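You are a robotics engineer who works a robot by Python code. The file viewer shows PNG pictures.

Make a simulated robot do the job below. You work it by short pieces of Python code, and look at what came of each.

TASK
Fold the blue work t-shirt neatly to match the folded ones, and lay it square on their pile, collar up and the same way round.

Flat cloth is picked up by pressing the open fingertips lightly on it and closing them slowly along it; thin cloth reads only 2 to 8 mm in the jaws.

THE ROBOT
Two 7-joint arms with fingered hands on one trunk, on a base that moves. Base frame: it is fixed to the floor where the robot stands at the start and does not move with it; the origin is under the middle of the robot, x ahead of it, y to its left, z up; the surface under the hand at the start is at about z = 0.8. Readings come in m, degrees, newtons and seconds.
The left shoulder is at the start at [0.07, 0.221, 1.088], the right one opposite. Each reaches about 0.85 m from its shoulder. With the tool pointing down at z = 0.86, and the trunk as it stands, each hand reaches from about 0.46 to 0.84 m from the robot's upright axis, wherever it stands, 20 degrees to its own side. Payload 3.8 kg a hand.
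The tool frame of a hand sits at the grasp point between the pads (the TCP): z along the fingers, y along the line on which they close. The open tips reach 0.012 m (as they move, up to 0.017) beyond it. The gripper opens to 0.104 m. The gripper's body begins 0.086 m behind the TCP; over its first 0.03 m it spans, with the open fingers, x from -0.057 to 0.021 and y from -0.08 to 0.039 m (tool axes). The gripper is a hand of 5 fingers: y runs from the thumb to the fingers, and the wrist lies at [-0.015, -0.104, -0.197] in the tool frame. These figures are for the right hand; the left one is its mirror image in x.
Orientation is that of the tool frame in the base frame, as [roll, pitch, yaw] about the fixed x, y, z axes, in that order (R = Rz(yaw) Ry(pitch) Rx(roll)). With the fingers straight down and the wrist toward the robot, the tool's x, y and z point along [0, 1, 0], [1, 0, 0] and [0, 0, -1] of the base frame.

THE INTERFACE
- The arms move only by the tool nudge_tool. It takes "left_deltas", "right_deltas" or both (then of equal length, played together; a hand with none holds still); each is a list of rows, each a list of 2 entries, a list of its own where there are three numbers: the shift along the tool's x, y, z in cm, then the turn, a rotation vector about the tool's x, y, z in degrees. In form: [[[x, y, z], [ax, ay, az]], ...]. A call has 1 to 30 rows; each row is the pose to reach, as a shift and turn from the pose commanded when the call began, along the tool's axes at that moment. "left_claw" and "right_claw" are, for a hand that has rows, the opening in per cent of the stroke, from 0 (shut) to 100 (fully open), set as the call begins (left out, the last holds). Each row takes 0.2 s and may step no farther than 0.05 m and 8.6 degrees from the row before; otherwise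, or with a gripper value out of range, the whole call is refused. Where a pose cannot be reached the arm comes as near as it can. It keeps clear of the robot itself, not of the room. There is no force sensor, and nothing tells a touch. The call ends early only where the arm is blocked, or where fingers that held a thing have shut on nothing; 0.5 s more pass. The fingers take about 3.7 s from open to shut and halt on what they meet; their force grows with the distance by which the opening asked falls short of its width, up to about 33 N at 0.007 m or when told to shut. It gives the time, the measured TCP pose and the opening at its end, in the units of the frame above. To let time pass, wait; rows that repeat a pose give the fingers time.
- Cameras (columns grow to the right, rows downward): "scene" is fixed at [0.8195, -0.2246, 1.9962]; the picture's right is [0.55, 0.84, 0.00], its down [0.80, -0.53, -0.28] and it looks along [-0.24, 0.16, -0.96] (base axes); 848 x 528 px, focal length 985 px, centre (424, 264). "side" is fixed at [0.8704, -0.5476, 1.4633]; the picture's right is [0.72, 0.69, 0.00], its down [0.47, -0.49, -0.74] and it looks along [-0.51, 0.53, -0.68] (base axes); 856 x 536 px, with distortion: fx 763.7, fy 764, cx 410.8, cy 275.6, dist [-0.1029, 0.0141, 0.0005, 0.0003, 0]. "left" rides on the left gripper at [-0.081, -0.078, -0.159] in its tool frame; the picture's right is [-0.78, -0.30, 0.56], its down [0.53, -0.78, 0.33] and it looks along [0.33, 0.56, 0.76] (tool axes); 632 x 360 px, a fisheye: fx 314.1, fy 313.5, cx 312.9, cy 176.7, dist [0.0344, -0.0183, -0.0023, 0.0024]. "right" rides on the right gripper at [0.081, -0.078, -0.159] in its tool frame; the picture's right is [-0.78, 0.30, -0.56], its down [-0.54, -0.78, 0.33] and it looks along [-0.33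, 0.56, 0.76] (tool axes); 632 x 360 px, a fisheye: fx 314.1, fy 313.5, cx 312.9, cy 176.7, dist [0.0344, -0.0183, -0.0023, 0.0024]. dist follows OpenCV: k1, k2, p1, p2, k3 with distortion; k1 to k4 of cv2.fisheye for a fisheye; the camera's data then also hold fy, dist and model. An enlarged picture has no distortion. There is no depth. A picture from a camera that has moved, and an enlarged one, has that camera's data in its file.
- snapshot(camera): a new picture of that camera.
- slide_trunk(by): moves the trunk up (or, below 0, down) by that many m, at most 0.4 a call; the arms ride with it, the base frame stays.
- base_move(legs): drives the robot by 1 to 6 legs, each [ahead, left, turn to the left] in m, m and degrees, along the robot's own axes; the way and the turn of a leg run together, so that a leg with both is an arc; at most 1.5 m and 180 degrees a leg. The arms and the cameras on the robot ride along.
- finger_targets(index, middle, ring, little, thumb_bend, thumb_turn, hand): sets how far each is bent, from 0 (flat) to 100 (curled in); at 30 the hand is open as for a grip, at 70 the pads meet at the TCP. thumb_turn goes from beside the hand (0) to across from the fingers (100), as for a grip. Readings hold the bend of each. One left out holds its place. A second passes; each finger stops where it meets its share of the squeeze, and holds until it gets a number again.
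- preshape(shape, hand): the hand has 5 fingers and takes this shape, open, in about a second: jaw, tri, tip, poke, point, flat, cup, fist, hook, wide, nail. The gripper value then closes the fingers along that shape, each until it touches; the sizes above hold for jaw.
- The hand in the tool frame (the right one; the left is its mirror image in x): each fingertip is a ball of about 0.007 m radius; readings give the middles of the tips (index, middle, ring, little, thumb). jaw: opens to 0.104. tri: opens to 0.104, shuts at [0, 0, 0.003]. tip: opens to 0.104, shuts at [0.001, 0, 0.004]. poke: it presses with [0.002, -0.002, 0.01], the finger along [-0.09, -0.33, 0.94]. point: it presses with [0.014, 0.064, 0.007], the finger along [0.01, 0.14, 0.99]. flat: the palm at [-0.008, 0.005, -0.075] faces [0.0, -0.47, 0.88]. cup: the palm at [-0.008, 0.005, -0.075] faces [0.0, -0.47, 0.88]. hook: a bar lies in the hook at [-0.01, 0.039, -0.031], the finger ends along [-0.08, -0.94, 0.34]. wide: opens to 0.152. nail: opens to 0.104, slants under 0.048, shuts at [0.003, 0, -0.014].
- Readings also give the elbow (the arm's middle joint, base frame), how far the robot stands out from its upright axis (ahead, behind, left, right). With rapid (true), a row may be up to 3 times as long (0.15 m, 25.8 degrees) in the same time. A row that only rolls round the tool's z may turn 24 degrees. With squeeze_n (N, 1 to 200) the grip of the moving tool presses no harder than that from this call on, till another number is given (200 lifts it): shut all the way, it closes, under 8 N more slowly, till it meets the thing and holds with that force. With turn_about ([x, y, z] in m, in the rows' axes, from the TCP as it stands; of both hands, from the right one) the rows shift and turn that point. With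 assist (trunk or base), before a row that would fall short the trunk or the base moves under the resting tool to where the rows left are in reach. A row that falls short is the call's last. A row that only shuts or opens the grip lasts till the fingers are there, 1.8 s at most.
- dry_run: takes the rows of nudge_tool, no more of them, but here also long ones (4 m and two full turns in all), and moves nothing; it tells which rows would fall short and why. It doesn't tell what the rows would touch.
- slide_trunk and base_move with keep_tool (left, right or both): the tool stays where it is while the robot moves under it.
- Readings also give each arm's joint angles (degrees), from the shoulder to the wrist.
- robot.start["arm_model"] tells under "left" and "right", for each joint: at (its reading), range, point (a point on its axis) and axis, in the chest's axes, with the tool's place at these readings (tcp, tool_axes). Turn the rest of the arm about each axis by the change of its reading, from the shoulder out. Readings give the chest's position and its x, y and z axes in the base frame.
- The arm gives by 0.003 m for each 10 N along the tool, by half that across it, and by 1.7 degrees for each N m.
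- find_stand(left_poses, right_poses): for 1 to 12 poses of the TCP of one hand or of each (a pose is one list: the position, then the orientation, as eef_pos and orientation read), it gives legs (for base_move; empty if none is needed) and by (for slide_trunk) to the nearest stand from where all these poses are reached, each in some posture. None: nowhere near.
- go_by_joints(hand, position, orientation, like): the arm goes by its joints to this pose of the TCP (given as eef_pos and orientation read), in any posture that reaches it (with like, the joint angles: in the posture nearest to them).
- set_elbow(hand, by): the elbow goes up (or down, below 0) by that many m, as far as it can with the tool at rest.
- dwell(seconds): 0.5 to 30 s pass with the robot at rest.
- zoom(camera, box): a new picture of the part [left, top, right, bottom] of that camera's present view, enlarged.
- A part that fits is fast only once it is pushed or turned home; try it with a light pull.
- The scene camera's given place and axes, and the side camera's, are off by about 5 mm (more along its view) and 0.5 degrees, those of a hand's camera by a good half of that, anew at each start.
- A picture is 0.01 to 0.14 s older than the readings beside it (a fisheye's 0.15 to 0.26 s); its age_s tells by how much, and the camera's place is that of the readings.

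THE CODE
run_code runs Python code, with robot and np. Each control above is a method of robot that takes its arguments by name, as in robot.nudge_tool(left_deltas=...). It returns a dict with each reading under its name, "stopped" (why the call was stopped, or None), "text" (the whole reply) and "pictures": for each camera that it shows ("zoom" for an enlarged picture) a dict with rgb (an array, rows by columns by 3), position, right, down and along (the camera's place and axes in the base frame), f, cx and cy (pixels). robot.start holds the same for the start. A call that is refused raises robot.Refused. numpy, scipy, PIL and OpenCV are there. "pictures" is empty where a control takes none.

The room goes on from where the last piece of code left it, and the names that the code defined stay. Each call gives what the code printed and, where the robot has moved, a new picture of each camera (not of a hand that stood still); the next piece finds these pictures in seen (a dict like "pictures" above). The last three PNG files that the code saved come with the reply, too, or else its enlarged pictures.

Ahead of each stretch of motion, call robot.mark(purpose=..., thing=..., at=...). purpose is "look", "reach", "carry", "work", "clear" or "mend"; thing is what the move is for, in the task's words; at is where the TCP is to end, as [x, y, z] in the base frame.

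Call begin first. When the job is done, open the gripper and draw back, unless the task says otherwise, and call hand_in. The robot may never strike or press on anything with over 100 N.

Request:
begin()

```text
The code runs in /workdir/runs/start0.
time_s: 0.0
left_eef_pos: [0.5924, 0.0582, 1.1095]
left_orientation: [-179.9, 0.0, 90.5]
left_grip_width: 0.1037
left_shape: jaw
left_bend: [30.0, 30.0, 30.0, 30.0, 30.0, 97.0]
left_fingertips: [[-0.0061, 0.0581, 0.0034], [0.0115, 0.0586, 0.0042], [0.0279, 0.0603, 0.0005], [0.0431, 0.0569, -0.0192], [0.0005, -0.0591, 0.0025]]
left_joint angles: [113.9, 25.7, -68.7, 85.9, 66.6, -97.7, 54.9]
left_elbow: [0.3372, 0.3232, 1.1548]
right_eef_pos: [0.4719, -0.3689, 1.0987]
right_orientation: [179.6, 0.2, 89.9]
right_grip_width: 0.1037
right_shape: jaw
right_bend: [30.0, 30.0, 30.0, 30.0, 30.0, 97.0]
right_fingertips: [[0.0059, 0.0585, 0.0029], [-0.0109, 0.0597, 0.0038], [-0.0279, 0.0589, -0.0001], [-0.0431, 0.0571, -0.0193], [0.0, -0.0593, 0.0019]]
right_joint angles: [19.0, 102.7, 22.3, 112.2, 96.8, -77.9, 27.2]
right_elbow: [0.088, -0.5031, 1.1671]
trunk travel left (down, up): [-0.173, 0.284]
robot x, y, heading: [0.0001, -0.0009, 0.1]
stands out: [0.67, 0.32, 0.4, 0.58]
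chest position: [0.0309, -0.0003, 1.0966]
chest axes: [[0.9778, 0.0001, -0.2097], [0.0, 1.0, 0.0001], [0.2097, -0.0001, 0.9778]]
at 0 s; pictures: scene, right, left, side
```

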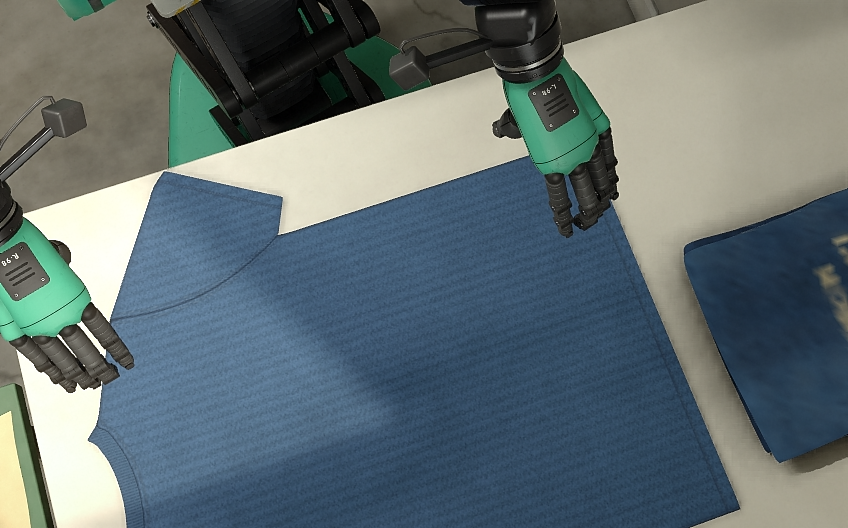

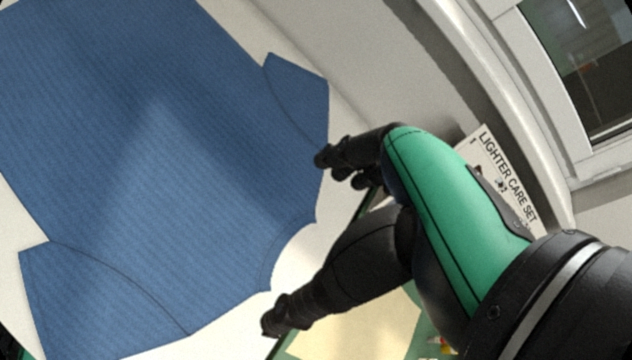

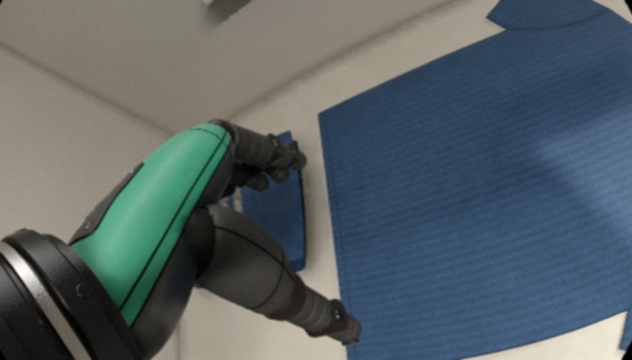

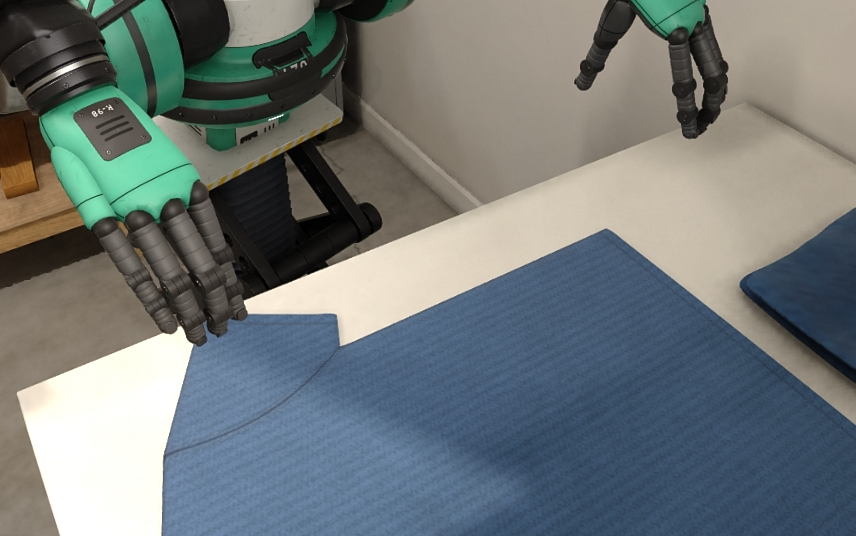

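```python
import numpy as np, cv2
from PIL import Image
s=robot.start
for k,v in s.items():
    if k not in('pictures','text'): print(k,v)
for k,p in s['pictures'].items():
    print(k,{a:(b if a!='rgb' else b.shape) for a,b in p.items()})
import os; print(os.listdir('.'))
```

```text
stopped None
time_s 0.0
left_eef_pos [0.5924, 0.0582, 1.1095]
left_orientation [-179.9, 0.0, 90.5]
left_grip_width 0.1037
left_shape jaw
left_bend [30.0, 30.0, 30.0, 30.0, 30.0, 97.0]
left_fingertips [[-0.0061, 0.0581, 0.0034], [0.0115, 0.0586, 0.0042], [0.0279, 0.0603, 0.0005], [0.0431, 0.0569, -0.0192], [0.0005, -0.0591, 0.0025]]
left_joint angles [113.9, 25.7, -68.7, 85.9, 66.6, -97.7, 54.9]
left_elbow [0.3372, 0.3232, 1.1548]
right_eef_pos [0.4719, -0.3689, 1.0987]
right_orientation [179.6, 0.2, 89.9]
right_grip_width 0.1037
right_shape jaw
right_bend [30.0, 30.0, 30.0, 30.0, 30.0, 97.0]
right_fingertips [[0.0059, 0.0585, 0.0029], [-0.0109, 0.0597, 0.0038], [-0.0279, 0.0589, -0.0001], [-0.0431, 0.0571, -0.0193], [0.0, -0.0593, 0.0019]]
right_joint angles [19.0, 102.7, 22.3, 112.2, 96.8, -77.9, 27.2]
right_elbow [0.088, -0.5031, 1.1671]
trunk travel left (down, up) [-0.173, 0.284]
robot x, y, heading [0.0001, -0.0009, 0.1]
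stands out [0.67, 0.32, 0.4, 0.58]
chest position [0.0309, -0.0003, 1.0966]
chest axes [[0.9778, 0.0001, -0.2097], [0.0, 1.0, 0.0001], [0.2097, -0.0001, 0.9778]]
arm_model {'left': {'at': [113.93, 25.66, -68.75, 85.88, 66.57, -97.69, 54.86], 'range': [[-66.0, 170.0], [-23.0, 147.0], [-147.0, 147.0], [2.0, 144.0], [-164.0, 164.0], [-115.0, 115.0], [-172.0, 172.0]], 'point': [[0.0396, 0.1522, 0.0002], [0.0396, 0.2212, 0.0002], [0.1118, 0.2591, 0.0322], [0.2868, 0.3228, 0.1217], [0.34, 0.2527, 0.186], [0.4025, 0.0727, 0.302], [0.444, 0.073, 0.2659]], 'axis': [[0.0, -1.0, 0.0001], [-0.4059, 0.0001, 0.9139], [-0.8238, -0.433, -0.3658], [0.5217, -0.3268, -0.788], [-0.2802, 0.8068, -0.5201], [-0.5319, -0.5815, -0.6155], [-0.7544, -0.0047, 0.6564]], 'slides': [False, False, False, False, False, False, False], 'tcp': [0.5457, 0.0585, 0.1307], 'tool_axes': [[-0.0083, 1.0, -0.0024], [0.9782, 0.0087, 0.2075], [0.2075, -0.0007, -0.9782]]}, 'right': {'at': [18.98, 102.74, 22.27, 112.24, 96.8, -77.87, 27.16], 'range': [[-66.0, 170.0], [-23.0, 147.0], [-147.0, 147.0], [2.0, 144.0], [-164.0, 164.0], [-115.0, 115.0], [-172.0, 172.0]], 'point': [[0.0396, -0.152, 0.0002], [0.0396, -0.221, 0.0002], [0.0333, -0.3065, 0.0185], [0.041, -0.5034, 0.0804], [0.1236, -0.4823, 0.1483], [0.2855, -0.3827, 0.265], [0.3273, -0.3829, 0.2293]], 'axis': [[0.0, -1.0, 0.0001], [-0.9455, 0.0, -0.3255], [-0.0718, -0.9754, 0.2085], [-0.6522, 0.2041, 0.7301], [0.7257, 0.4465, 0.5235], [0.2948, -0.8892, 0.3498], [0.7602, -0.0035, -0.6497]], 'slides': [False, False, False, False, False, False, False], 'tcp': [0.4301, -0.3685, 0.095], 'tool_axes': [[0.0019, 1.0, -0.0031], [0.9764, -0.0012, 0.2162], [0.2162, -0.0035, -0.9763]]}}
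scene {'position': array([ 0.8195, -0.2246,  1.9962]), 'right': array([0.5492, 0.8357, 0.    ]), 'down': array([ 0.8014, -0.5267, -0.2836]), 'along': array([-0.237 ,  0.1558, -0.9589]), 'f': 985.3, 'cx': 424.0, 'cy': 264.0, 'age_s': 0.086, 'rgb': (528, 848, 3)}
right {'position': array([ 0.3931, -0.2885,  1.2577]), 'right': array([ 0.2919, -0.7751,  0.5603]), 'down': array([-0.775 , -0.535 , -0.3362]), 'along': array([ 0.5604, -0.3361, -0.757 ]), 'f': 314.1, 'cx': 312.9, 'cy': 176.7, 'fy': 313.5, 'dist': array([ 0.0344, -0.0183, -0.0023,  0.0024]), 'model': 'fisheye', 'age_s': 0.221, 'rgb': (360, 632, 3)}
left {'position': array([ 0.5147, -0.0236,  1.2683]), 'right': array([-0.2904, -0.7784, -0.5566]), 'down': array([-0.7826,  0.5279, -0.33  ]), 'along': array([ 0.5508,  0.3396, -0.7624]), 'f': 314.1, 'cx': 312.9, 'cy': 176.7, 'fy': 313.5, 'dist': array([ 0.0344, -0.0183, -0.0023,  0.0024]), 'model': 'fisheye', 'age_s': 0.256, 'rgb': (360, 632, 3)}
side {'position': array([ 0.8704, -0.5476,  1.4633]), 'right': array([0.7247, 0.689 , 0.    ]), 'down': array([ 0.467 , -0.4912, -0.7353]), 'along': array([-0.5066,  0.5329, -0.6778]), 'f': 763.7, 'cx': 410.8, 'cy': 275.6, 'fy': 764.0, 'dist': array([-0.1029,  0.0141,  0.0005,  0.0003,  0.    ]), 'model': 'radial', 'age_s': 0.081, 'rgb': (536, 856, 3)}
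['now.json', '.link', '.new', '.mark', '.shown', 'printed.txt', 'pics']
at 0 s; pictures: none, as the robot has not moved
```

```python
def proj(p,P):
    P=np.asarray(P,float); sh=P.shape[:-1]; P=P.reshape(-1,3)-np.array(p['position'])
    X=P@np.array(p['right']);Y=P@np.array(p['down']);Z=P@np.array(p['along'])
    fx=p['f'];fy=p.get('fy',fx); m=p.get('model')
    if m=='fisheye':
        r=np.hypot(X,Y)+1e-12; th=np.arctan2(r,Z);k=p['dist']
        td=th*(1+k[0]*th**2+k[1]*th**4+k[2]*th**6+k[3]*th**8)
        u=td*X/r;v=td*Y/r
        u=np.where(th>1.45,1e3,u)
    else:
        Zs=np.where(Z>1e-3,Z,1e-3);u=X/Zs;v=Y/Zs
        if m=='radial':
            k=p['dist'];r2=u*u+v*v;g=1+k[0]*r2+k[1]*r2**2+k[4]*r2**3
            u,v=u*g+2*k[2]*u*v+k[3]*(r2+2*u*u), v*g+k[2]*(r2+2*v*v)+2*k[3]*u*v
            u=np.where(r2>1.5,1e3,u)
    return np.stack([u*fx+p['cx'],v*fy+p['cy']],-1).reshape(sh+(2,))
def ray(p,uv):
    fx=p['f'];fy=p.get('fy',fx); m=p.get('model')
    K=np.array([[fx,0,p['cx']],[0,fy,p['cy']],[0,0,1.]])
    pt=np.array([[uv]],float)
    if m=='fisheye': n=cv2.fisheye.undistortPoints(pt,K,np.array(p['dist'],float))[0,0]
    elif m=='radial': n=cv2.undistortPoints(pt,K,np.array(p['dist'],float))[0,0]
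    else: n=[(uv[0]-p['cx'])/fx,(uv[1]-p['cy'])/fy]
    d=n[0]*np.array(p['right'])+n[1]*np.array(p['down'])+np.array(p['along'])
    return np.array(p['position']),d/np.linalg.norm(d)
def onz(p,uv,z=0.8):
    o,d=ray(p,uv); return o+d*(z-o[2])/d[2]
def tri(*obs):
    A=np.zeros((3,3));b=np.zeros(3);R=[]
    for p,uv in obs:
        o,d=ray(p,uv);M=np.eye(3)-np.outer(d,d);A+=M;b+=M@o;R.append((o,M))
    x=np.linalg.solve(A,b);return x,[float(np.linalg.norm(M@(x-o))) for o,M in R]
def ortho(p,z=0.8,xr=(0.2,1.3),yr=(-0.75,0.85),res=0.0015,grid=True):
    # picture: up = +x, left = +y
    xs=np.arange(xr[1],xr[0],-res);ys=np.arange(yr[1],yr[0],-res)
    Y,X=np.meshgrid(ys,xs);P=np.stack([X,Y,np.full_like(X,z)],-1)
    uv=proj(p,P).astype(np.float32)
    im=cv2.remap(np.ascontiguousarray(p['rgb']),uv[...,0],uv[...,1],cv2.INTER_CUBIC)
    if grid:
        ov=im.copy()
        for x in np.arange(np.ceil(xr[0]*10)/10,xr[1],0.1):
            r=int(round((xr[1]-x)/res));cv2.line(ov,(0,r),(im.shape[1],r),(255,255,0),1);cv2.putText(im,'%.1f'%x,(2,r-2),0,0.45,(255,0,0),1);cv2.putText(ov,'%.1f'%x,(2,r-2),0,0.45,(255,0,0),1)
        for y in np.arange(np.ceil(yr[0]*10)/10,yr[1],0.1):
            c=int(round((yr[1]-y)/res));cv2.line(ov,(c,0),(c,im.shape[0]),(255,255,0),1);cv2.putText(im,'%.1f'%y,(c+2,12),0,0.45,(255,0,0),1);cv2.putText(ov,'%.1f'%y,(c+2,12),0,0.45,(255,0,0),1)
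        im=cv2.addWeighted(im,0.7,ov,0.3,0)
    return im
def save(n,im): Image.fromarray(im).save(n)
P0=robot.start['pictures']
save('o1.png',ortho(P0['scene']));save('o2.png',ortho(P0['left']));save('o3.png',ortho(P0['right']))
print(tri((P0['scene'],(283,197)),(P0['side'],(336,315))))
print(tri((P0['scene'],(277,237)),(P0['side'],(340,347))))
print(tri((P0['scene'],(685,247)),(P0['side'],(741,282))))
```

```text
(array([ 0.34359769, -0.13082752,  0.78423389]), [0.0016311403341403247, 0.0016311403341401946])
(array([ 0.388171  , -0.16553216,  0.78726633]), [0.0022068381334048866, 0.002206838133404971])
(array([0.68983847, 0.26064433, 0.79885273]), [0.0025966495813873947, 0.002596649581387234])
at 0 s; pictures: o1.png, o2.png, o3.png
```

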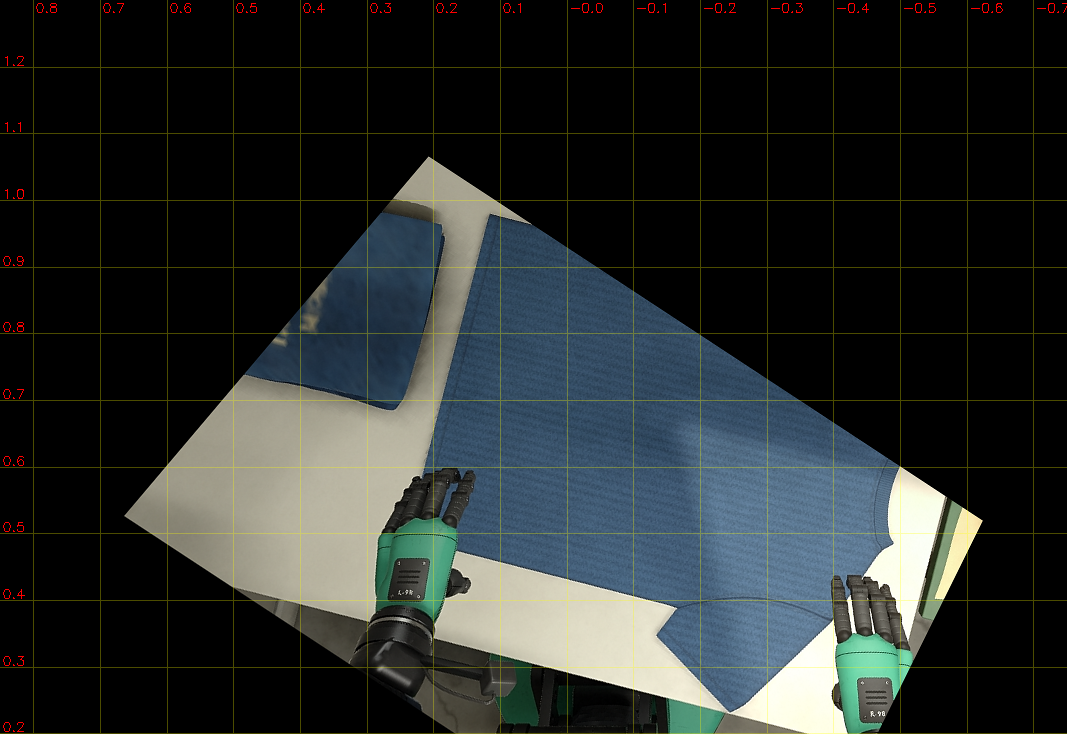

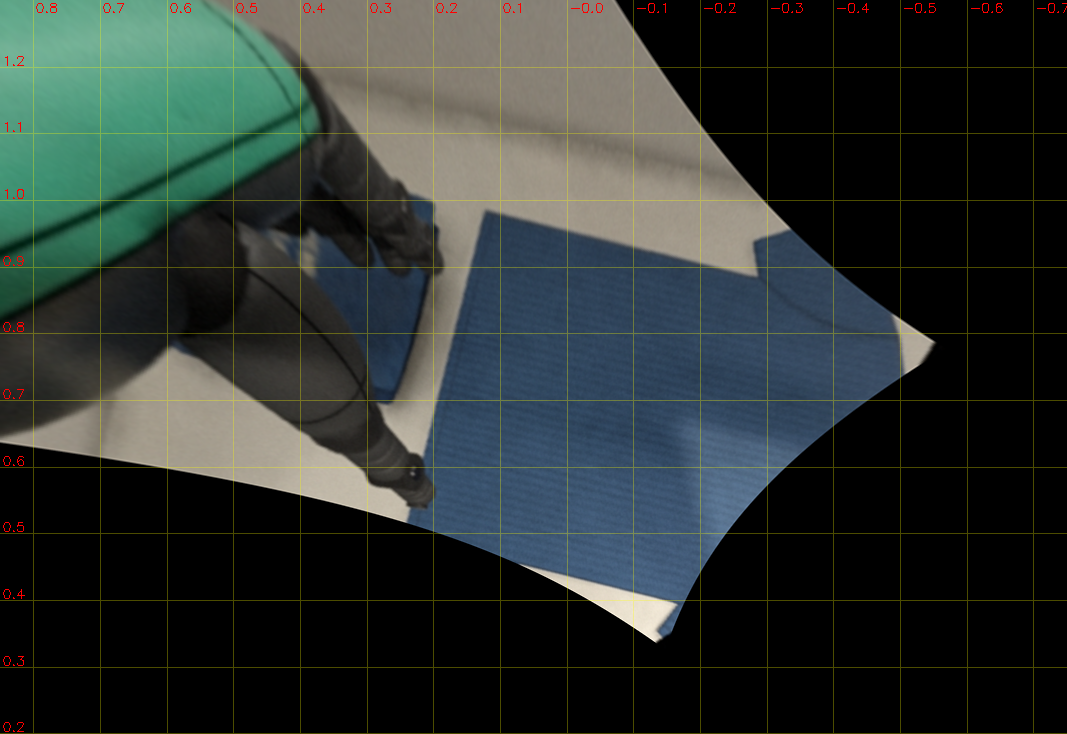

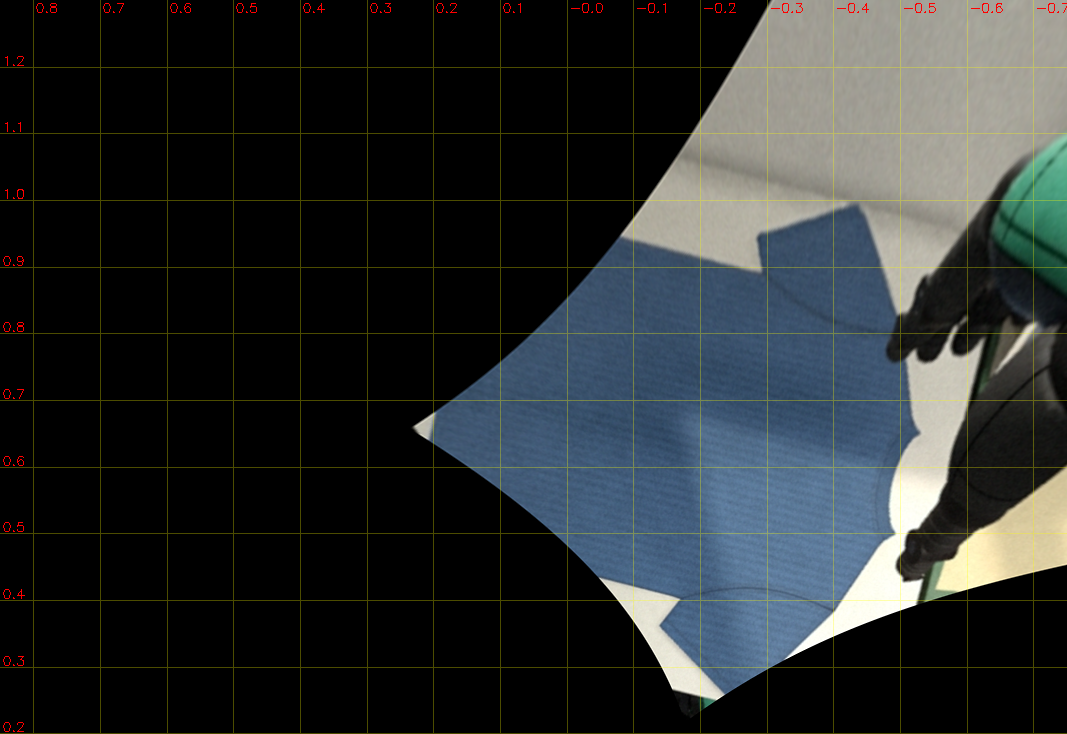

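```python
a=robot.zoom(camera='scene',box=[600,150,848,500])['pictures']['zoom']
b=robot.zoom(camera='left',box=[170,90,350,300])['pictures']['zoom']
c=robot.zoom(camera='side',box=[640,80,856,420])['pictures']['zoom']
print({k:v for k,v in a.items() if k!='rgb'},a['rgb'].shape)
```

```text
{'position': array([ 0.8195, -0.2246,  1.9962]), 'right': array([0.5492, 0.8357, 0.    ]), 'down': array([ 0.8014, -0.5267, -0.2836]), 'along': array([-0.237 ,  0.1558, -0.9589]), 'f': 1486.3, 'cx': 208.4, 'cy': 172.0, 'age_s': 0.086} (528, 848, 3)
at 0 s; pictures: 002_zoom.png, 003_zoom.png, 004_zoom.png
```

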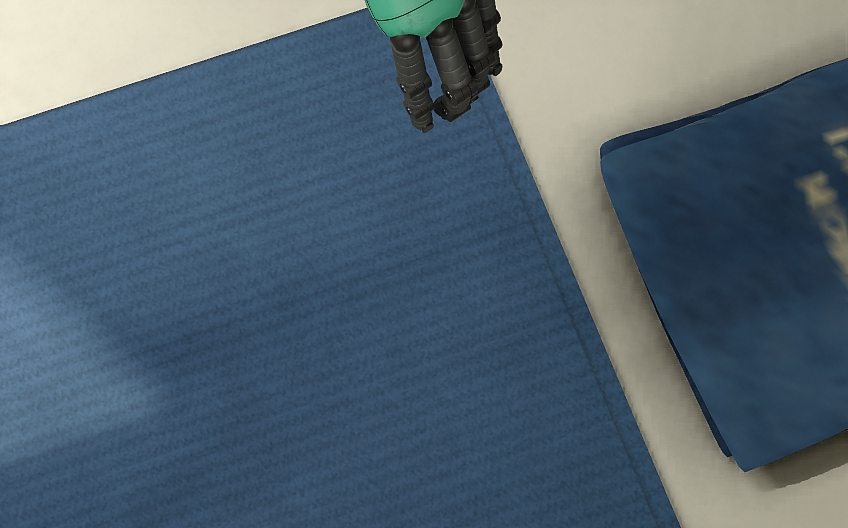

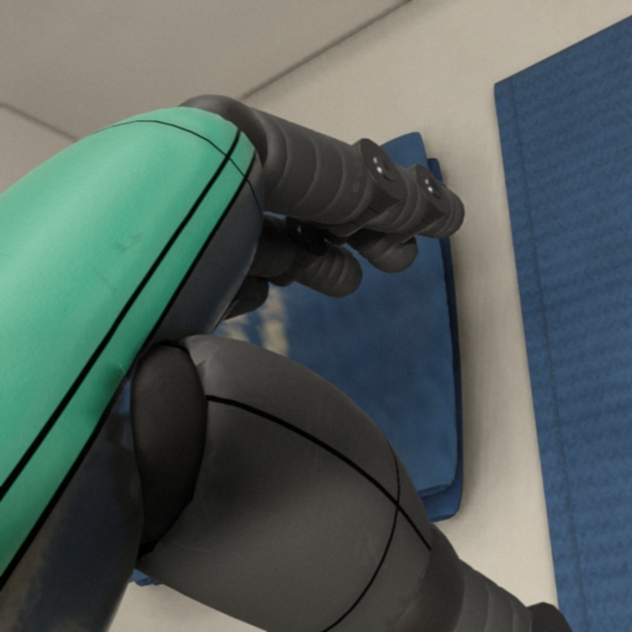

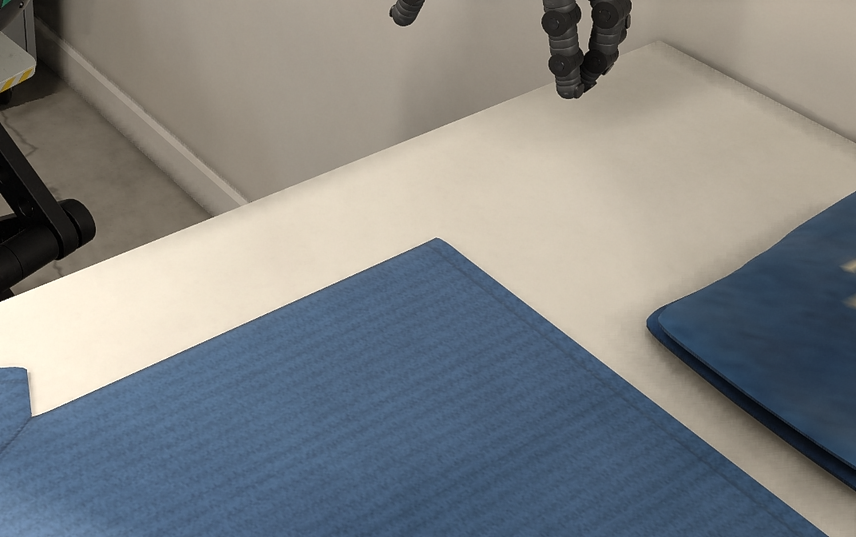

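```python
a=robot.zoom(camera='scene',box=[0,340,300,528])['pictures']['zoom']
b=robot.zoom(camera='right',box=[200,30,400,330])['pictures']['zoom']
c=robot.zoom(camera='scene',box=[90,140,340,340])['pictures']['zoom']
```

```text
at 0 s; pictures: 005_zoom.png, 006_zoom.png, 007_zoom.png
```

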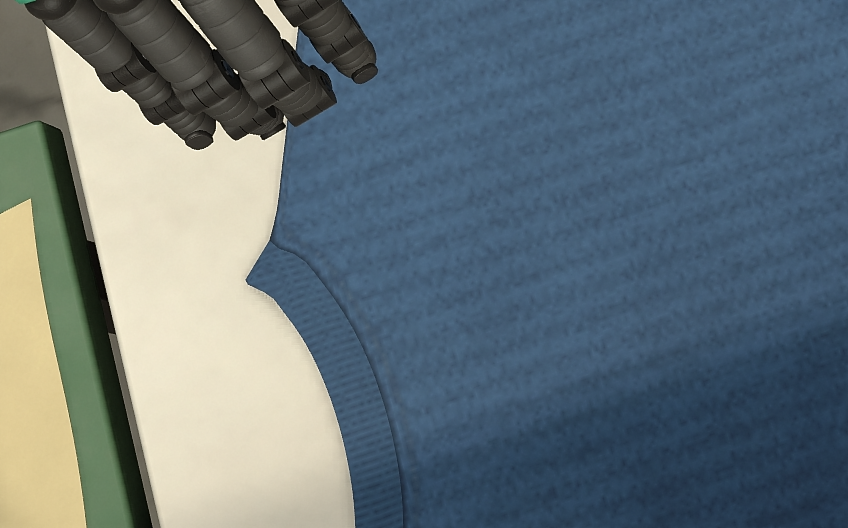

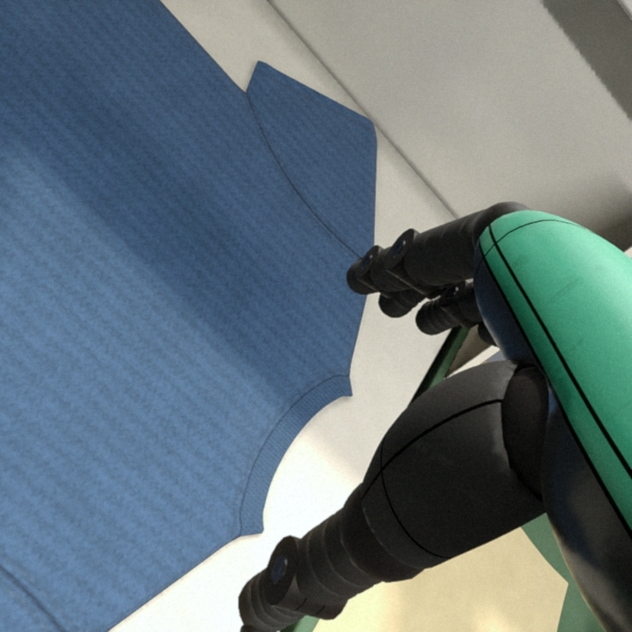

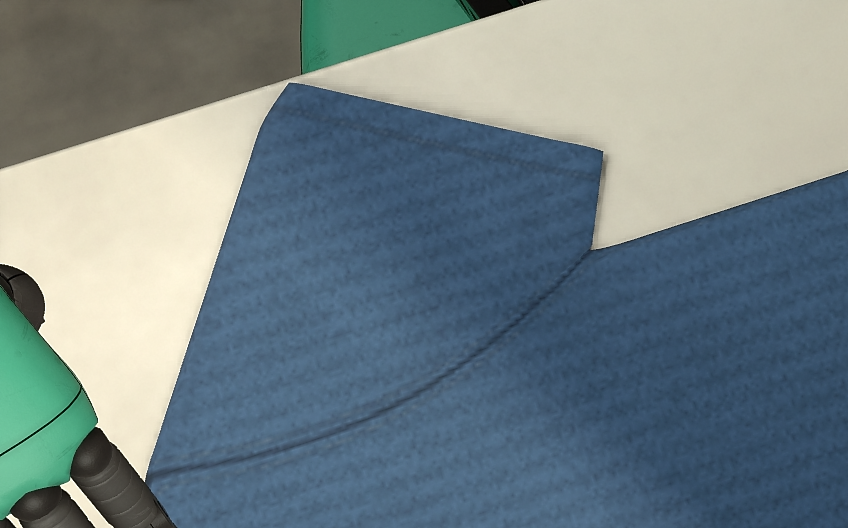

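```python
for x in (0.78,0.82,0.86,0.9,0.95,1.0,1.05):
    r=robot.find_stand(left_poses=[[x,0.22,0.79,180,0,90]],right_poses=[[x,-0.22,0.79,180,0,90]])
    print(x,r['text'] if isinstance(r,dict) else r)
a=robot.zoom(camera='scene',box=[120,0,460,200])['pictures']['zoom']
b=robot.zoom(camera='side',box=[130,0,450,320])['pictures']['zoom']
```

```text
0.78 legs: [[0.075, 0.0, 0.0]]
by: -0.1
0.82 legs: [[0.15, 0.0, 0.0]]
by: 0.0
0.86 legs: [[0.225, 0.225, 0.0]]
by: 0.0
0.9 legs: [[0.225, 0.15, 0.0], [0.0, 0.0, -15.0]]
by: 0.0
0.95 legs: None
by: None
1.0 legs: None
by: None
1.05 legs: None
by: None
at 0 s; pictures: scene, side, 015_zoom.png, 016_zoom.png
```

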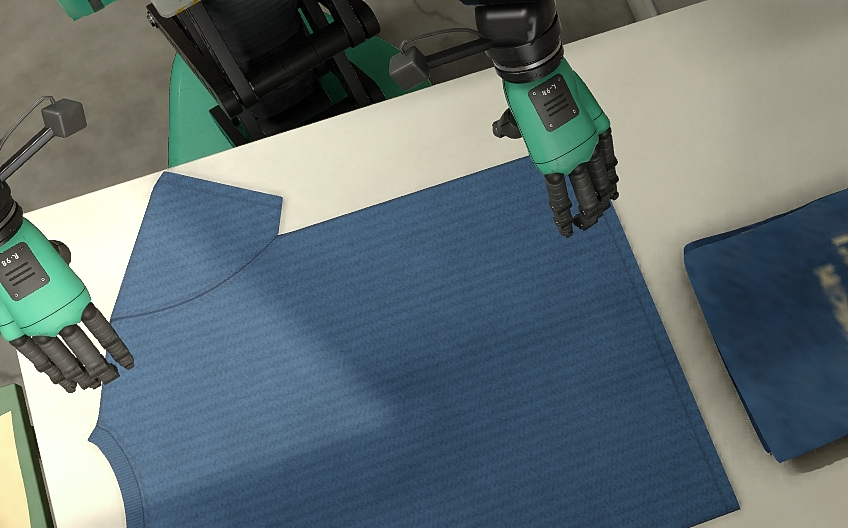

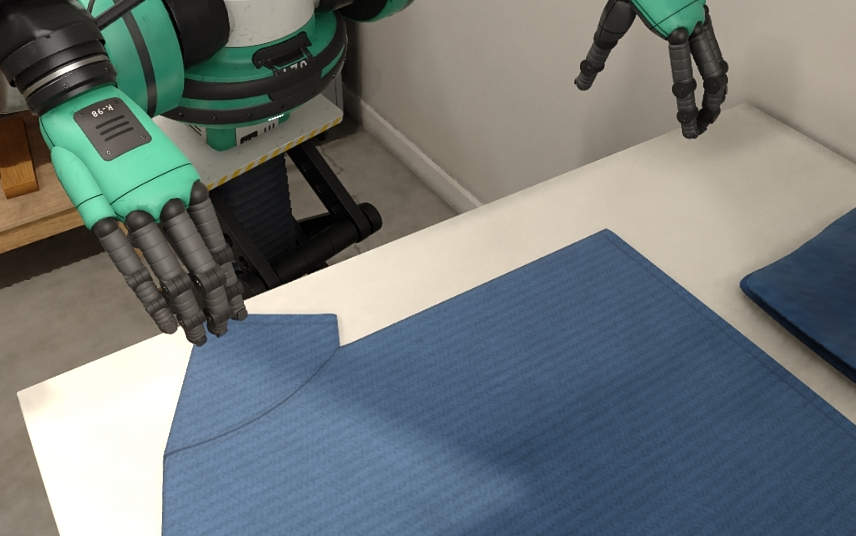

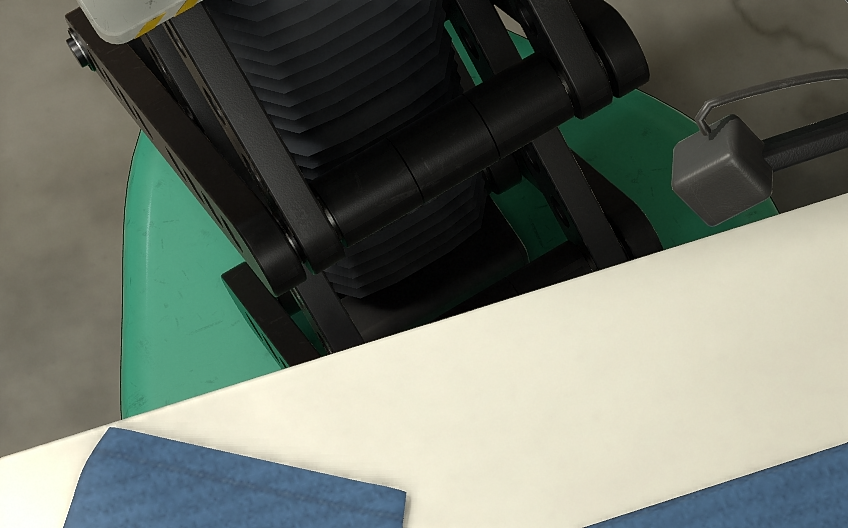

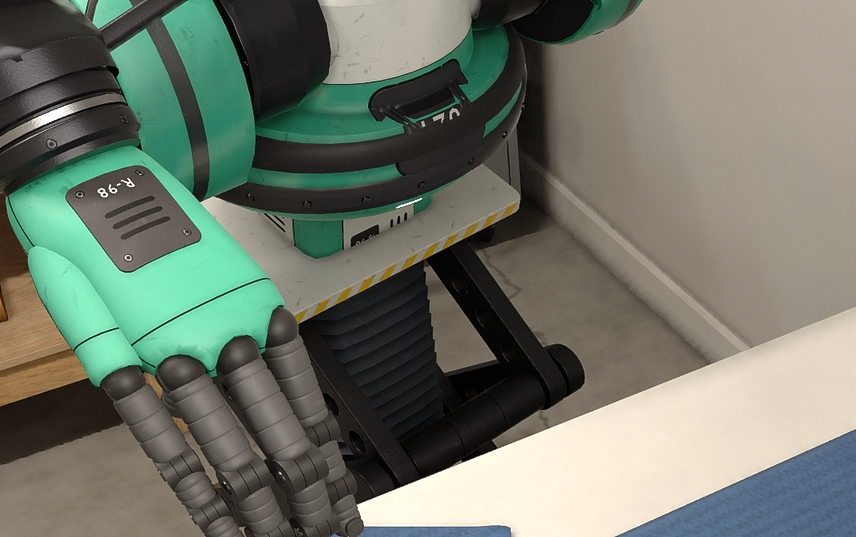

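```python
from scipy.spatial.transform import Rotation as Rot
from scipy.optimize import least_squares
zs=a; zd=b
print('knee L',tri((zs,(636,55)),(zd,(572,365))))
print('knee mid seam',tri((zs,(484,125)),(zd,(482,405))))
for z in (0.7,0.75,0.8,0.85,0.9): print(z,'plate Lcorner',onz(zd,(519,200),z).round(3),'plate edge',onz(zd,(300,315),z).round(3),'Rcorner scene',onz(zs,(112,42),z).round(3))
S,D,L,R_=P0['scene'],P0['side'],P0['left'],P0['right']
print('armpit near',tri((S,(277,237)),(D,(340,347)),(L,(626,312)),(R_,(49,241))))
print('sleeve corner',tri((S,(283,197)),(D,(336,315)),(R_,(19,252))))
print('far hem',tri((S,(739,509)),(L,(318,114))))
print('neck near',tri((S,(88,439)),(R_,(271,291))))
print('shoulder seam near',tri((S,(111,320)),(D,(164,456)),(R_,(190,335))))
print('far armpit',tri((L,(505,30)),(R_,(262,67))))
print('far sleeve corner',tri((L,(486,17)),(R_,(269,52))))
AM=robot.start['arm_model']
def fk(h,q,full=False):
    m=AM[h];Rm=np.eye(3);t=np.zeros(3);pts=[]
    for i in range(7):
        ax=np.array(m['axis'][i]);ax=ax/np.linalg.norm(ax);p=np.array(m['point'][i])
        pts.append(Rm@p+t)
        Ri=Rot.from_rotvec(ax*np.radians(q[i]-m['at'][i])).as_matrix()
        t=Rm@(p-Ri@p)+t;Rm=Rm@Ri
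    T=Rm@np.array(m['tcp'])+t;A=Rm@np.array(m['tool_axes']).T
    return (T,A,pts) if full else (T,A)
CH=(np.array(robot.start['chest position']),np.array(robot.start['chest axes']).T)
for h in('left','right'):
    T,A,pts=fk(h,AM[h]['at'],True);print(h,CH[0]+CH[1]@T,(CH[1]@A).round(3),[np.linalg.norm(pts[i+1]-pts[i]).round(3) for i in range(6)],np.linalg.norm(pts[3]-pts[1]),np.linalg.norm(pts[5]-pts[3]),A.T@(pts[5]-T),A.T@(pts[6]-T))
```

```text
knee L (array([0.13467172, 0.13765232, 0.67452402]), [0.0005062795053352658, 0.0005062795053352781])
knee mid seam (array([0.12065232, 0.03373774, 0.67485191]), [0.003881727662161344, 0.0038817276621613277])
0.7 plate Lcorner [-0.109  0.291  0.7  ] plate edge [-0.105 -0.02   0.7  ] Rcorner scene [-0.031 -0.125  0.7  ]
0.75 plate Lcorner [-0.045  0.236  0.75 ] plate edge [-0.041 -0.055  0.75 ] Rcorner scene [ 0.002 -0.129  0.75 ]
0.8 plate Lcorner [0.02  0.181 0.8  ] plate edge [ 0.023 -0.089  0.8  ] Rcorner scene [ 0.035 -0.133  0.8  ]
0.85 plate Lcorner [0.084 0.126 0.85 ] plate edge [ 0.087 -0.124  0.85 ] Rcorner scene [ 0.068 -0.137  0.85 ]
0.9 plate Lcorner [0.148 0.071 0.9  ] plate edge [ 0.15  -0.158  0.9  ] Rcorner scene [ 0.1  -0.14  0.9 ]
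armpit near (array([ 0.39483629, -0.16771775,  0.79633721]), [0.005092497200233953, 0.0021285721852185493, 0.0036178182085772085, 0.0067155087341810695])
sleeve corner (array([ 0.3573988 , -0.13813855,  0.80256822]), [0.008890952284744631, 0.0029178851697779775, 0.006866894595860248])
far hem (array([0.97935652, 0.11784919, 0.80257747]), [0.00371986304725849, 0.0037198630472584896])
neck near (array([ 0.49294374, -0.48231621,  0.82647673]), [0.0004539879639877525, 0.000453987963987671])
shoulder seam near (array([ 0.38095574, -0.39899892,  0.80720147]), [0.008463573944628938, 0.004411831754676178, 0.005130780507506043])
far armpit (array([ 0.89662267, -0.29249794,  0.79083672]), [0.00404438198661465, 0.0040443819866147895])
far sleeve corner (array([ 0.94586986, -0.28514583,  0.79576758]), [0.003326712399780711, 0.003326712399780669])
left [0.59189325 0.0582415  1.10997102] [[-0.009  1.    -0.002]
 [ 1.     0.009 -0.001]
 [-0.001 -0.002 -1.   ]] [np.float64(0.069), np.float64(0.088), np.float64(0.207), np.float64(0.109), np.float64(0.223), np.float64(0.055)] 0.29358584775155633 0.32930926194080845 [ 0.01497744 -0.10440995 -0.1972896 ] [ 0.01501963 -0.07130279 -0.15336554]
right [ 0.47137328 -0.36876649  1.09926218] [[ 0.001  1.     0.007]
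 [ 1.    -0.001 -0.003]
 [-0.003  0.007 -1.   ]] [np.float64(0.069), np.float64(0.088), np.float64(0.207), np.float64(0.109), np.float64(0.223), np.float64(0.055)] 0.2935707069855574 0.3292808831377856 [-0.01500174 -0.1044164  -0.19718382] [-0.01501165 -0.07132098 -0.15329205]
at 0 s; pictures: none, as the robot has not moved
```

```python
ST=dict(robot.start)
def Rm(o): return Rot.from_euler('xyz',o,degrees=True).as_matrix()
def cur(h): return np.array(ST[h+'_eef_pos']),Rm(ST[h+'_orientation'])
def row(p0,R0,p,R): return [list(map(float,(R0.T@(np.array(p)-p0))*100)),list(map(float,Rot.from_matrix(R0.T@R).as_rotvec(degrees=True)))]
def dry(h,poses):
    p0,R0=cur(h);r=robot.dry_run(**{h+'_deltas':[row(p0,R0,p,R) for p,R in poses]});return r
D0=Rm([180,0,90])
for x in (0.74,0.78,0.8,0.82,0.85,0.9):
    print(x,dry('left',[([x,0.22,0.80],D0)])['text'])
```

```text
0.74 every row is in reach
left fingertips at the last pose, as now bent (base frame): [[0.797, 0.214, 0.797], [0.798, 0.231, 0.796], [0.799, 0.248, 0.8], [0.796, 0.263, 0.819], [0.68, 0.22, 0.798]]
0.78 every row is in reach
left fingertips at the last pose, as now bent (base frame): [[0.837, 0.214, 0.797], [0.838, 0.231, 0.796], [0.839, 0.248, 0.8], [0.836, 0.263, 0.819], [0.72, 0.22, 0.798]]
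0.8 left hand would fall short: row 1 (row 1: the arm is stretched; short by 0.014 m and 0.0 degrees; the last pose is in reach with the trunk moved by -0.15 m; with assist the robot looks for a place from which the rows are in reach)
left fingertips at the last pose, as now bent (base frame): [[0.857, 0.214, 0.797], [0.858, 0.231, 0.796], [0.859, 0.248, 0.8], [0.856, 0.263, 0.819], [0.74, 0.22, 0.798]]
0.82 left hand would fall short: row 1 (row 1: the arm is stretched; short by 0.045 m and 0.0 degrees; the last pose is in reach with the trunk moved by -0.05 m; with assist the robot looks for a place from which the rows are in reach)
left fingertips at the last pose, as now bent (base frame): [[0.877, 0.214, 0.797], [0.878, 0.231, 0.796], [0.879, 0.248, 0.8], [0.876, 0.263, 0.819], [0.76, 0.22, 0.798]]
0.85 left hand would fall short: row 1 (row 1: the arm is stretched; short by 0.089 m and 0.0 degrees; the last pose is in reach with the trunk moved by -0.15 m; with assist the robot looks for a place from which the rows are in reach)
left fingertips at the last pose, as now bent (base frame): [[0.907, 0.214, 0.797], [0.908, 0.231, 0.796], [0.909, 0.248, 0.8], [0.906, 0.263, 0.819], [0.79, 0.22, 0.798]]
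0.9 left hand would fall short: row 1 (row 1: the arm is stretched; short by 0.156 m and 0.0 degrees; no clear posture reaches the last pose from here; it does with the base 0.1 m ahead and 0.0 to the left and the trunk moved by -0.15; with assist the robot looks for a place from which the rows are in reach)
left fingertips at the last pose, as now bent (base frame): [[0.957, 0.214, 0.797], [0.958, 0.231, 0.796], [0.959, 0.248, 0.8], [0.956, 0.263, 0.819], [0.84, 0.22, 0.798]]
at 0 s; pictures: scene, side
```

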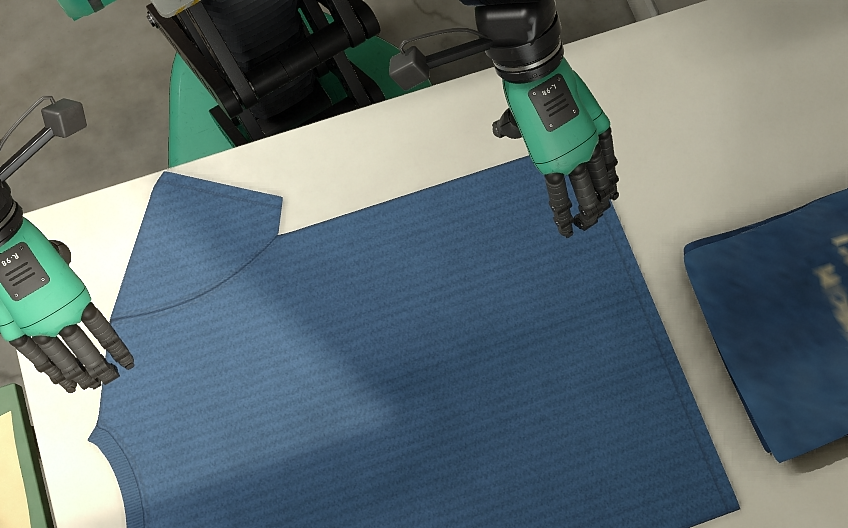

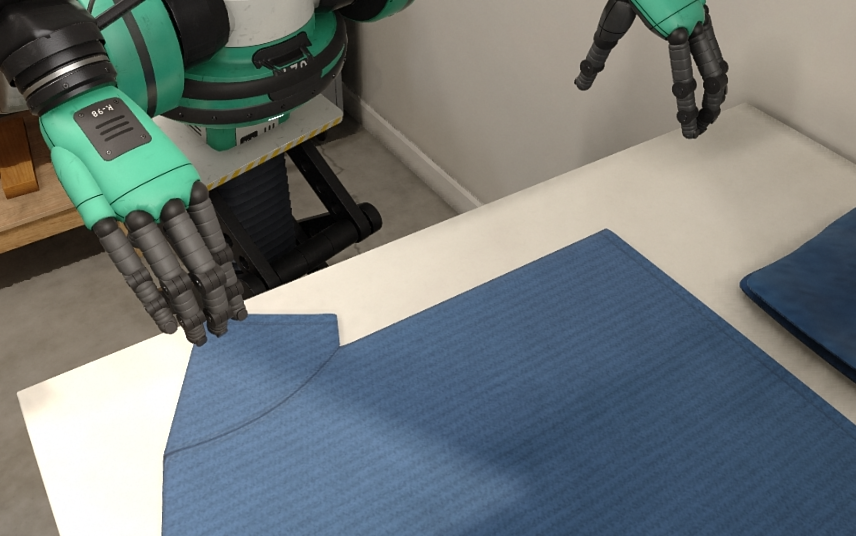

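```python
e1=onz(S,(20,212));e2=onz(S,(706,0));print('table edge',e1,e2,np.degrees(np.arctan2(*(e2-e1)[:2])))
e1=onz(D,(18,393));e2=onz(D,(744,103));print('table edge side',e1,e2,np.degrees(np.arctan2(*(e2-e1)[:2])))
e1=onz(S,(277,237));e2=onz(S,(525,157));print('shirt edge',e1,e2,np.degrees(np.arctan2(*(e2-e1)[:2])))
e1=onz(D,(340,347));e2=onz(D,(607,229));print('shirt edge side',e1,e2,np.degrees(np.arctan2(*(e2-e1)[:2])))
TH=np.radians(-14.0)
RT=Rot.from_euler('z',TH).as_matrix()
def T2B(u,v=None,z=None): 
    return RT@np.array([u,v,z] if v is not None else u,float)
def B2T(p): return RT.T@np.array(p,float)
def tz(p,uv,z=0.8): return B2T(onz(p,uv,z)).round(3)
for n,c,uv in [('tbl NR',D,(18,393)),('tbl NL',D,(744,103)),('tbl L edge',D,(855,165)),('hem near',D,(607,229)),('hem far S',S,(739,509)),('hem far L',L,(318,114)),
 ('armpit n S',S,(277,237)),('armpit n D',D,(340,347)),('cuff lo n S',S,(283,197)),('cuff lo n D',D,(336,315)),('cuff hi n S',S,(164,172)),('seam n S',S,(111,320)),('seam n D',D,(164,456)),('neck n S',S,(88,439)),('neckbase n S',S,(96,426)),
 ('armpit f L',L,(505,30)),('armpit f R',R_,(262,67)),('cuff lo f L',L,(486,17)),('cuff lo f R',R_,(269,52)),('cuff hi f R',R_,(328,80)),('neck f R',R_,(316,222)),('neck n R',R_,(271,291)),('armpit n R',R_,(49,241)),('armpit n L',L,(626,312))]:
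    print(n,tz(c,uv))
for z in (0.82,0.83,0.84,0.85):
    print(z,'pile NR',tz(S,(685,256),z),tz(D,(746,280),z),'FR',tz(S,(779,462),z),'FR L',tz(L,(290,131),z),'NL',tz(L,(210,284),z))
def orthoT(p,z=0.8,ur=(0.2,1.15),vr=(-0.55,1.0),res=0.0015,grid=0.1):
    q=dict(p)
    for k in('position','right','down','along'): q[k]=B2T(p[k])
    return ortho(q,z,ur,vr,res,bool(grid))
save('o1.png',orthoT(S));save('o2.png',orthoT(D))
```

```text
table edge [ 0.18019509 -0.42617264  0.8       ] [0.42044576 0.5017356  0.8       ] 14.516047218881202
table edge side [ 0.18794293 -0.47278126  0.8       ] [0.4904452  0.70124873 0.8       ] 14.448640120989422
shirt edge [ 0.39076555 -0.16731044  0.8       ] [0.47442863 0.16033643 0.8       ] 14.324124691368283
shirt edge side [ 0.39938479 -0.17187473  0.8       ] [0.50571638 0.22972914 0.8       ] 14.829771094179906
tbl NR [ 0.297 -0.413  0.8  ]
tbl NL [0.306 0.799 0.8  ]
tbl L edge [0.53  0.801 0.8  ]
hem near [0.435 0.345 0.8  ]
hem far S [0.923 0.348 0.8  ]
hem far L [0.924 0.357 0.8  ]
armpit n S [ 0.42  -0.068  0.8  ]
armpit n D [ 0.429 -0.07   0.8  ]
cuff lo n S [ 0.37  -0.045  0.8  ]
cuff lo n D [ 0.381 -0.049  0.8  ]
cuff hi n S [ 0.286 -0.181  0.8  ]
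seam n S [ 0.455 -0.294  0.8  ]
seam n D [ 0.465 -0.298  0.8  ]
neck n S [ 0.589 -0.357  0.8  ]
neckbase n S [ 0.577 -0.344  0.8  ]
armpit f L [ 0.927 -0.062  0.8  ]
armpit f R [ 0.937 -0.069  0.8  ]
cuff lo f L [ 0.978 -0.045  0.8  ]
cuff lo f R [ 0.987 -0.049  0.8  ]
cuff hi f R [ 1.074 -0.185  0.8  ]
neck f R [ 0.76  -0.356  0.8  ]
neck n R [ 0.604 -0.358  0.8  ]
armpit n R [ 0.431 -0.068  0.8  ]
armpit n L [ 0.421 -0.064  0.8  ]
0.82 pile NR [0.619 0.406 0.82 ] [0.621 0.406 0.82 ] FR [0.888 0.409 0.82 ] FR L [0.898 0.419 0.82 ] NL [0.609 0.67  0.82 ]
0.83 pile NR [0.621 0.403 0.83 ] [0.627 0.394 0.83 ] FR [0.888 0.405 0.83 ] FR L [0.889 0.412 0.83 ] NL [0.607 0.657 0.83 ]
0.84 pile NR [0.623 0.399 0.84 ] [0.633 0.383 0.84 ] FR [0.887 0.402 0.84 ] FR L [0.88  0.405 0.84 ] NL [0.604 0.644 0.84 ]
0.85 pile NR [0.625 0.395 0.85 ] [0.638 0.372 0.85 ] FR [0.887 0.398 0.85 ] FR L [0.872 0.397 0.85 ] NL [0.602 0.632 0.85 ]
at 0 s; pictures: o1.png, o2.png
```

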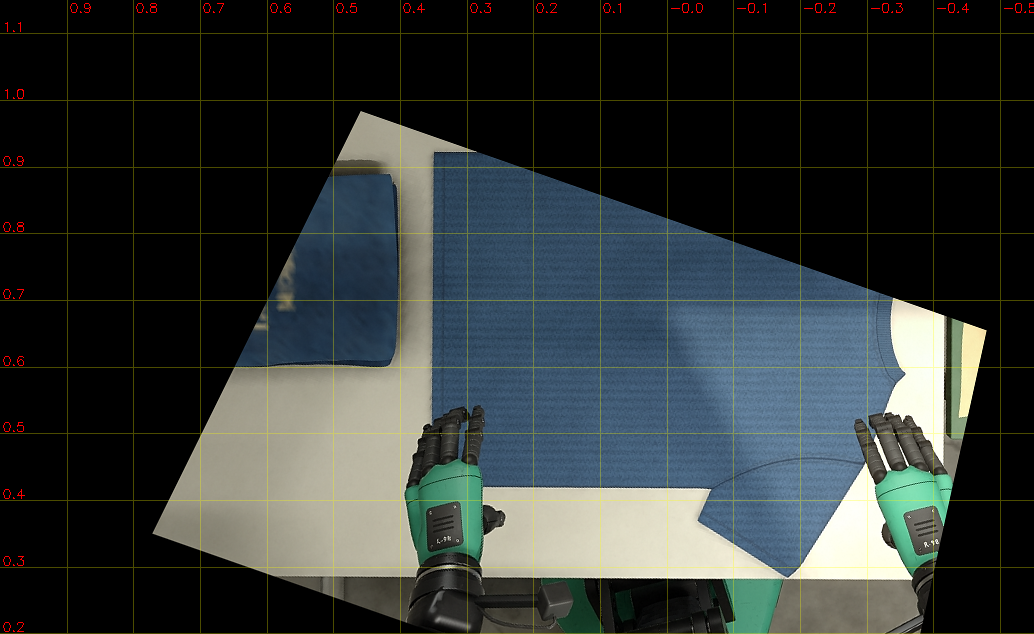

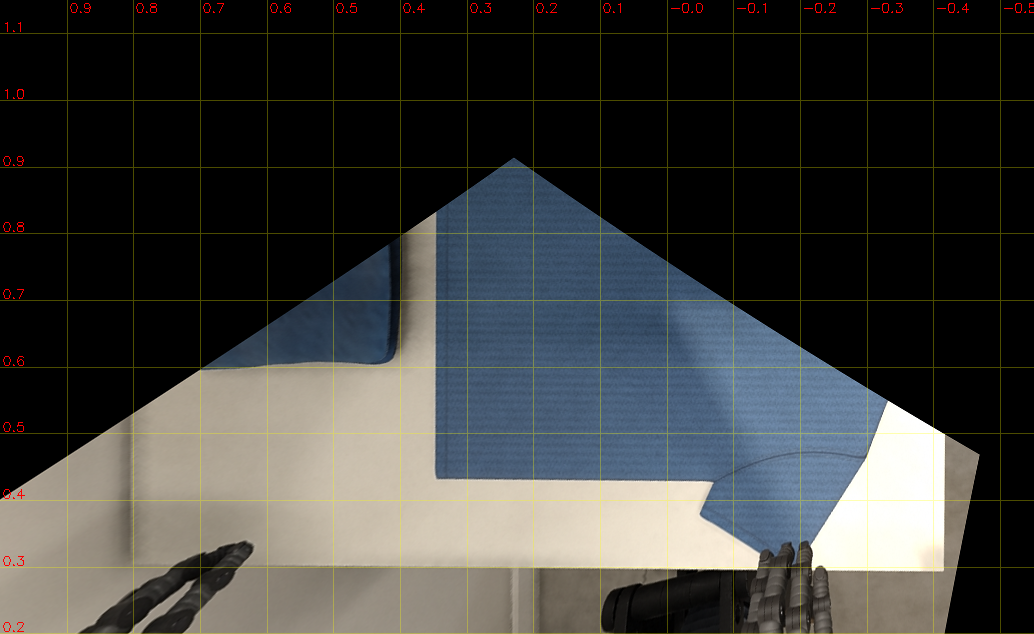

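```python
for uv in [(345,113),(400,160),(460,212)]: print('skirting foot',tz(D,uv,0.0))
for uv in [(355,100),(420,152),(480,204)]: print('skirting top z.08',tz(D,uv,0.08))
for uv in [(627,0),(634,18)]: print('S foot',tz(S,uv,0.0))
save('o1.png',orthoT(L));save('o2.png',orthoT(R_))
a=robot.zoom(camera='left',box=[0,0,360,360])['pictures']['zoom'];save('o3.png',a['rgb'])
```

```text
skirting foot [-1.243  0.802  0.   ]
skirting foot [-0.87  0.81  0.  ]
skirting foot [-0.527  0.817  0.   ]
skirting top z.08 [-1.182  0.814  0.08 ]
skirting top z.08 [-0.774  0.828  0.08 ]
skirting top z.08 [-0.444  0.827  0.08 ]
S foot [-0.15   0.824 -0.   ]
S foot [-0.102  0.821  0.   ]
at 0 s; pictures: o1.png, o2.png, o3.png
```

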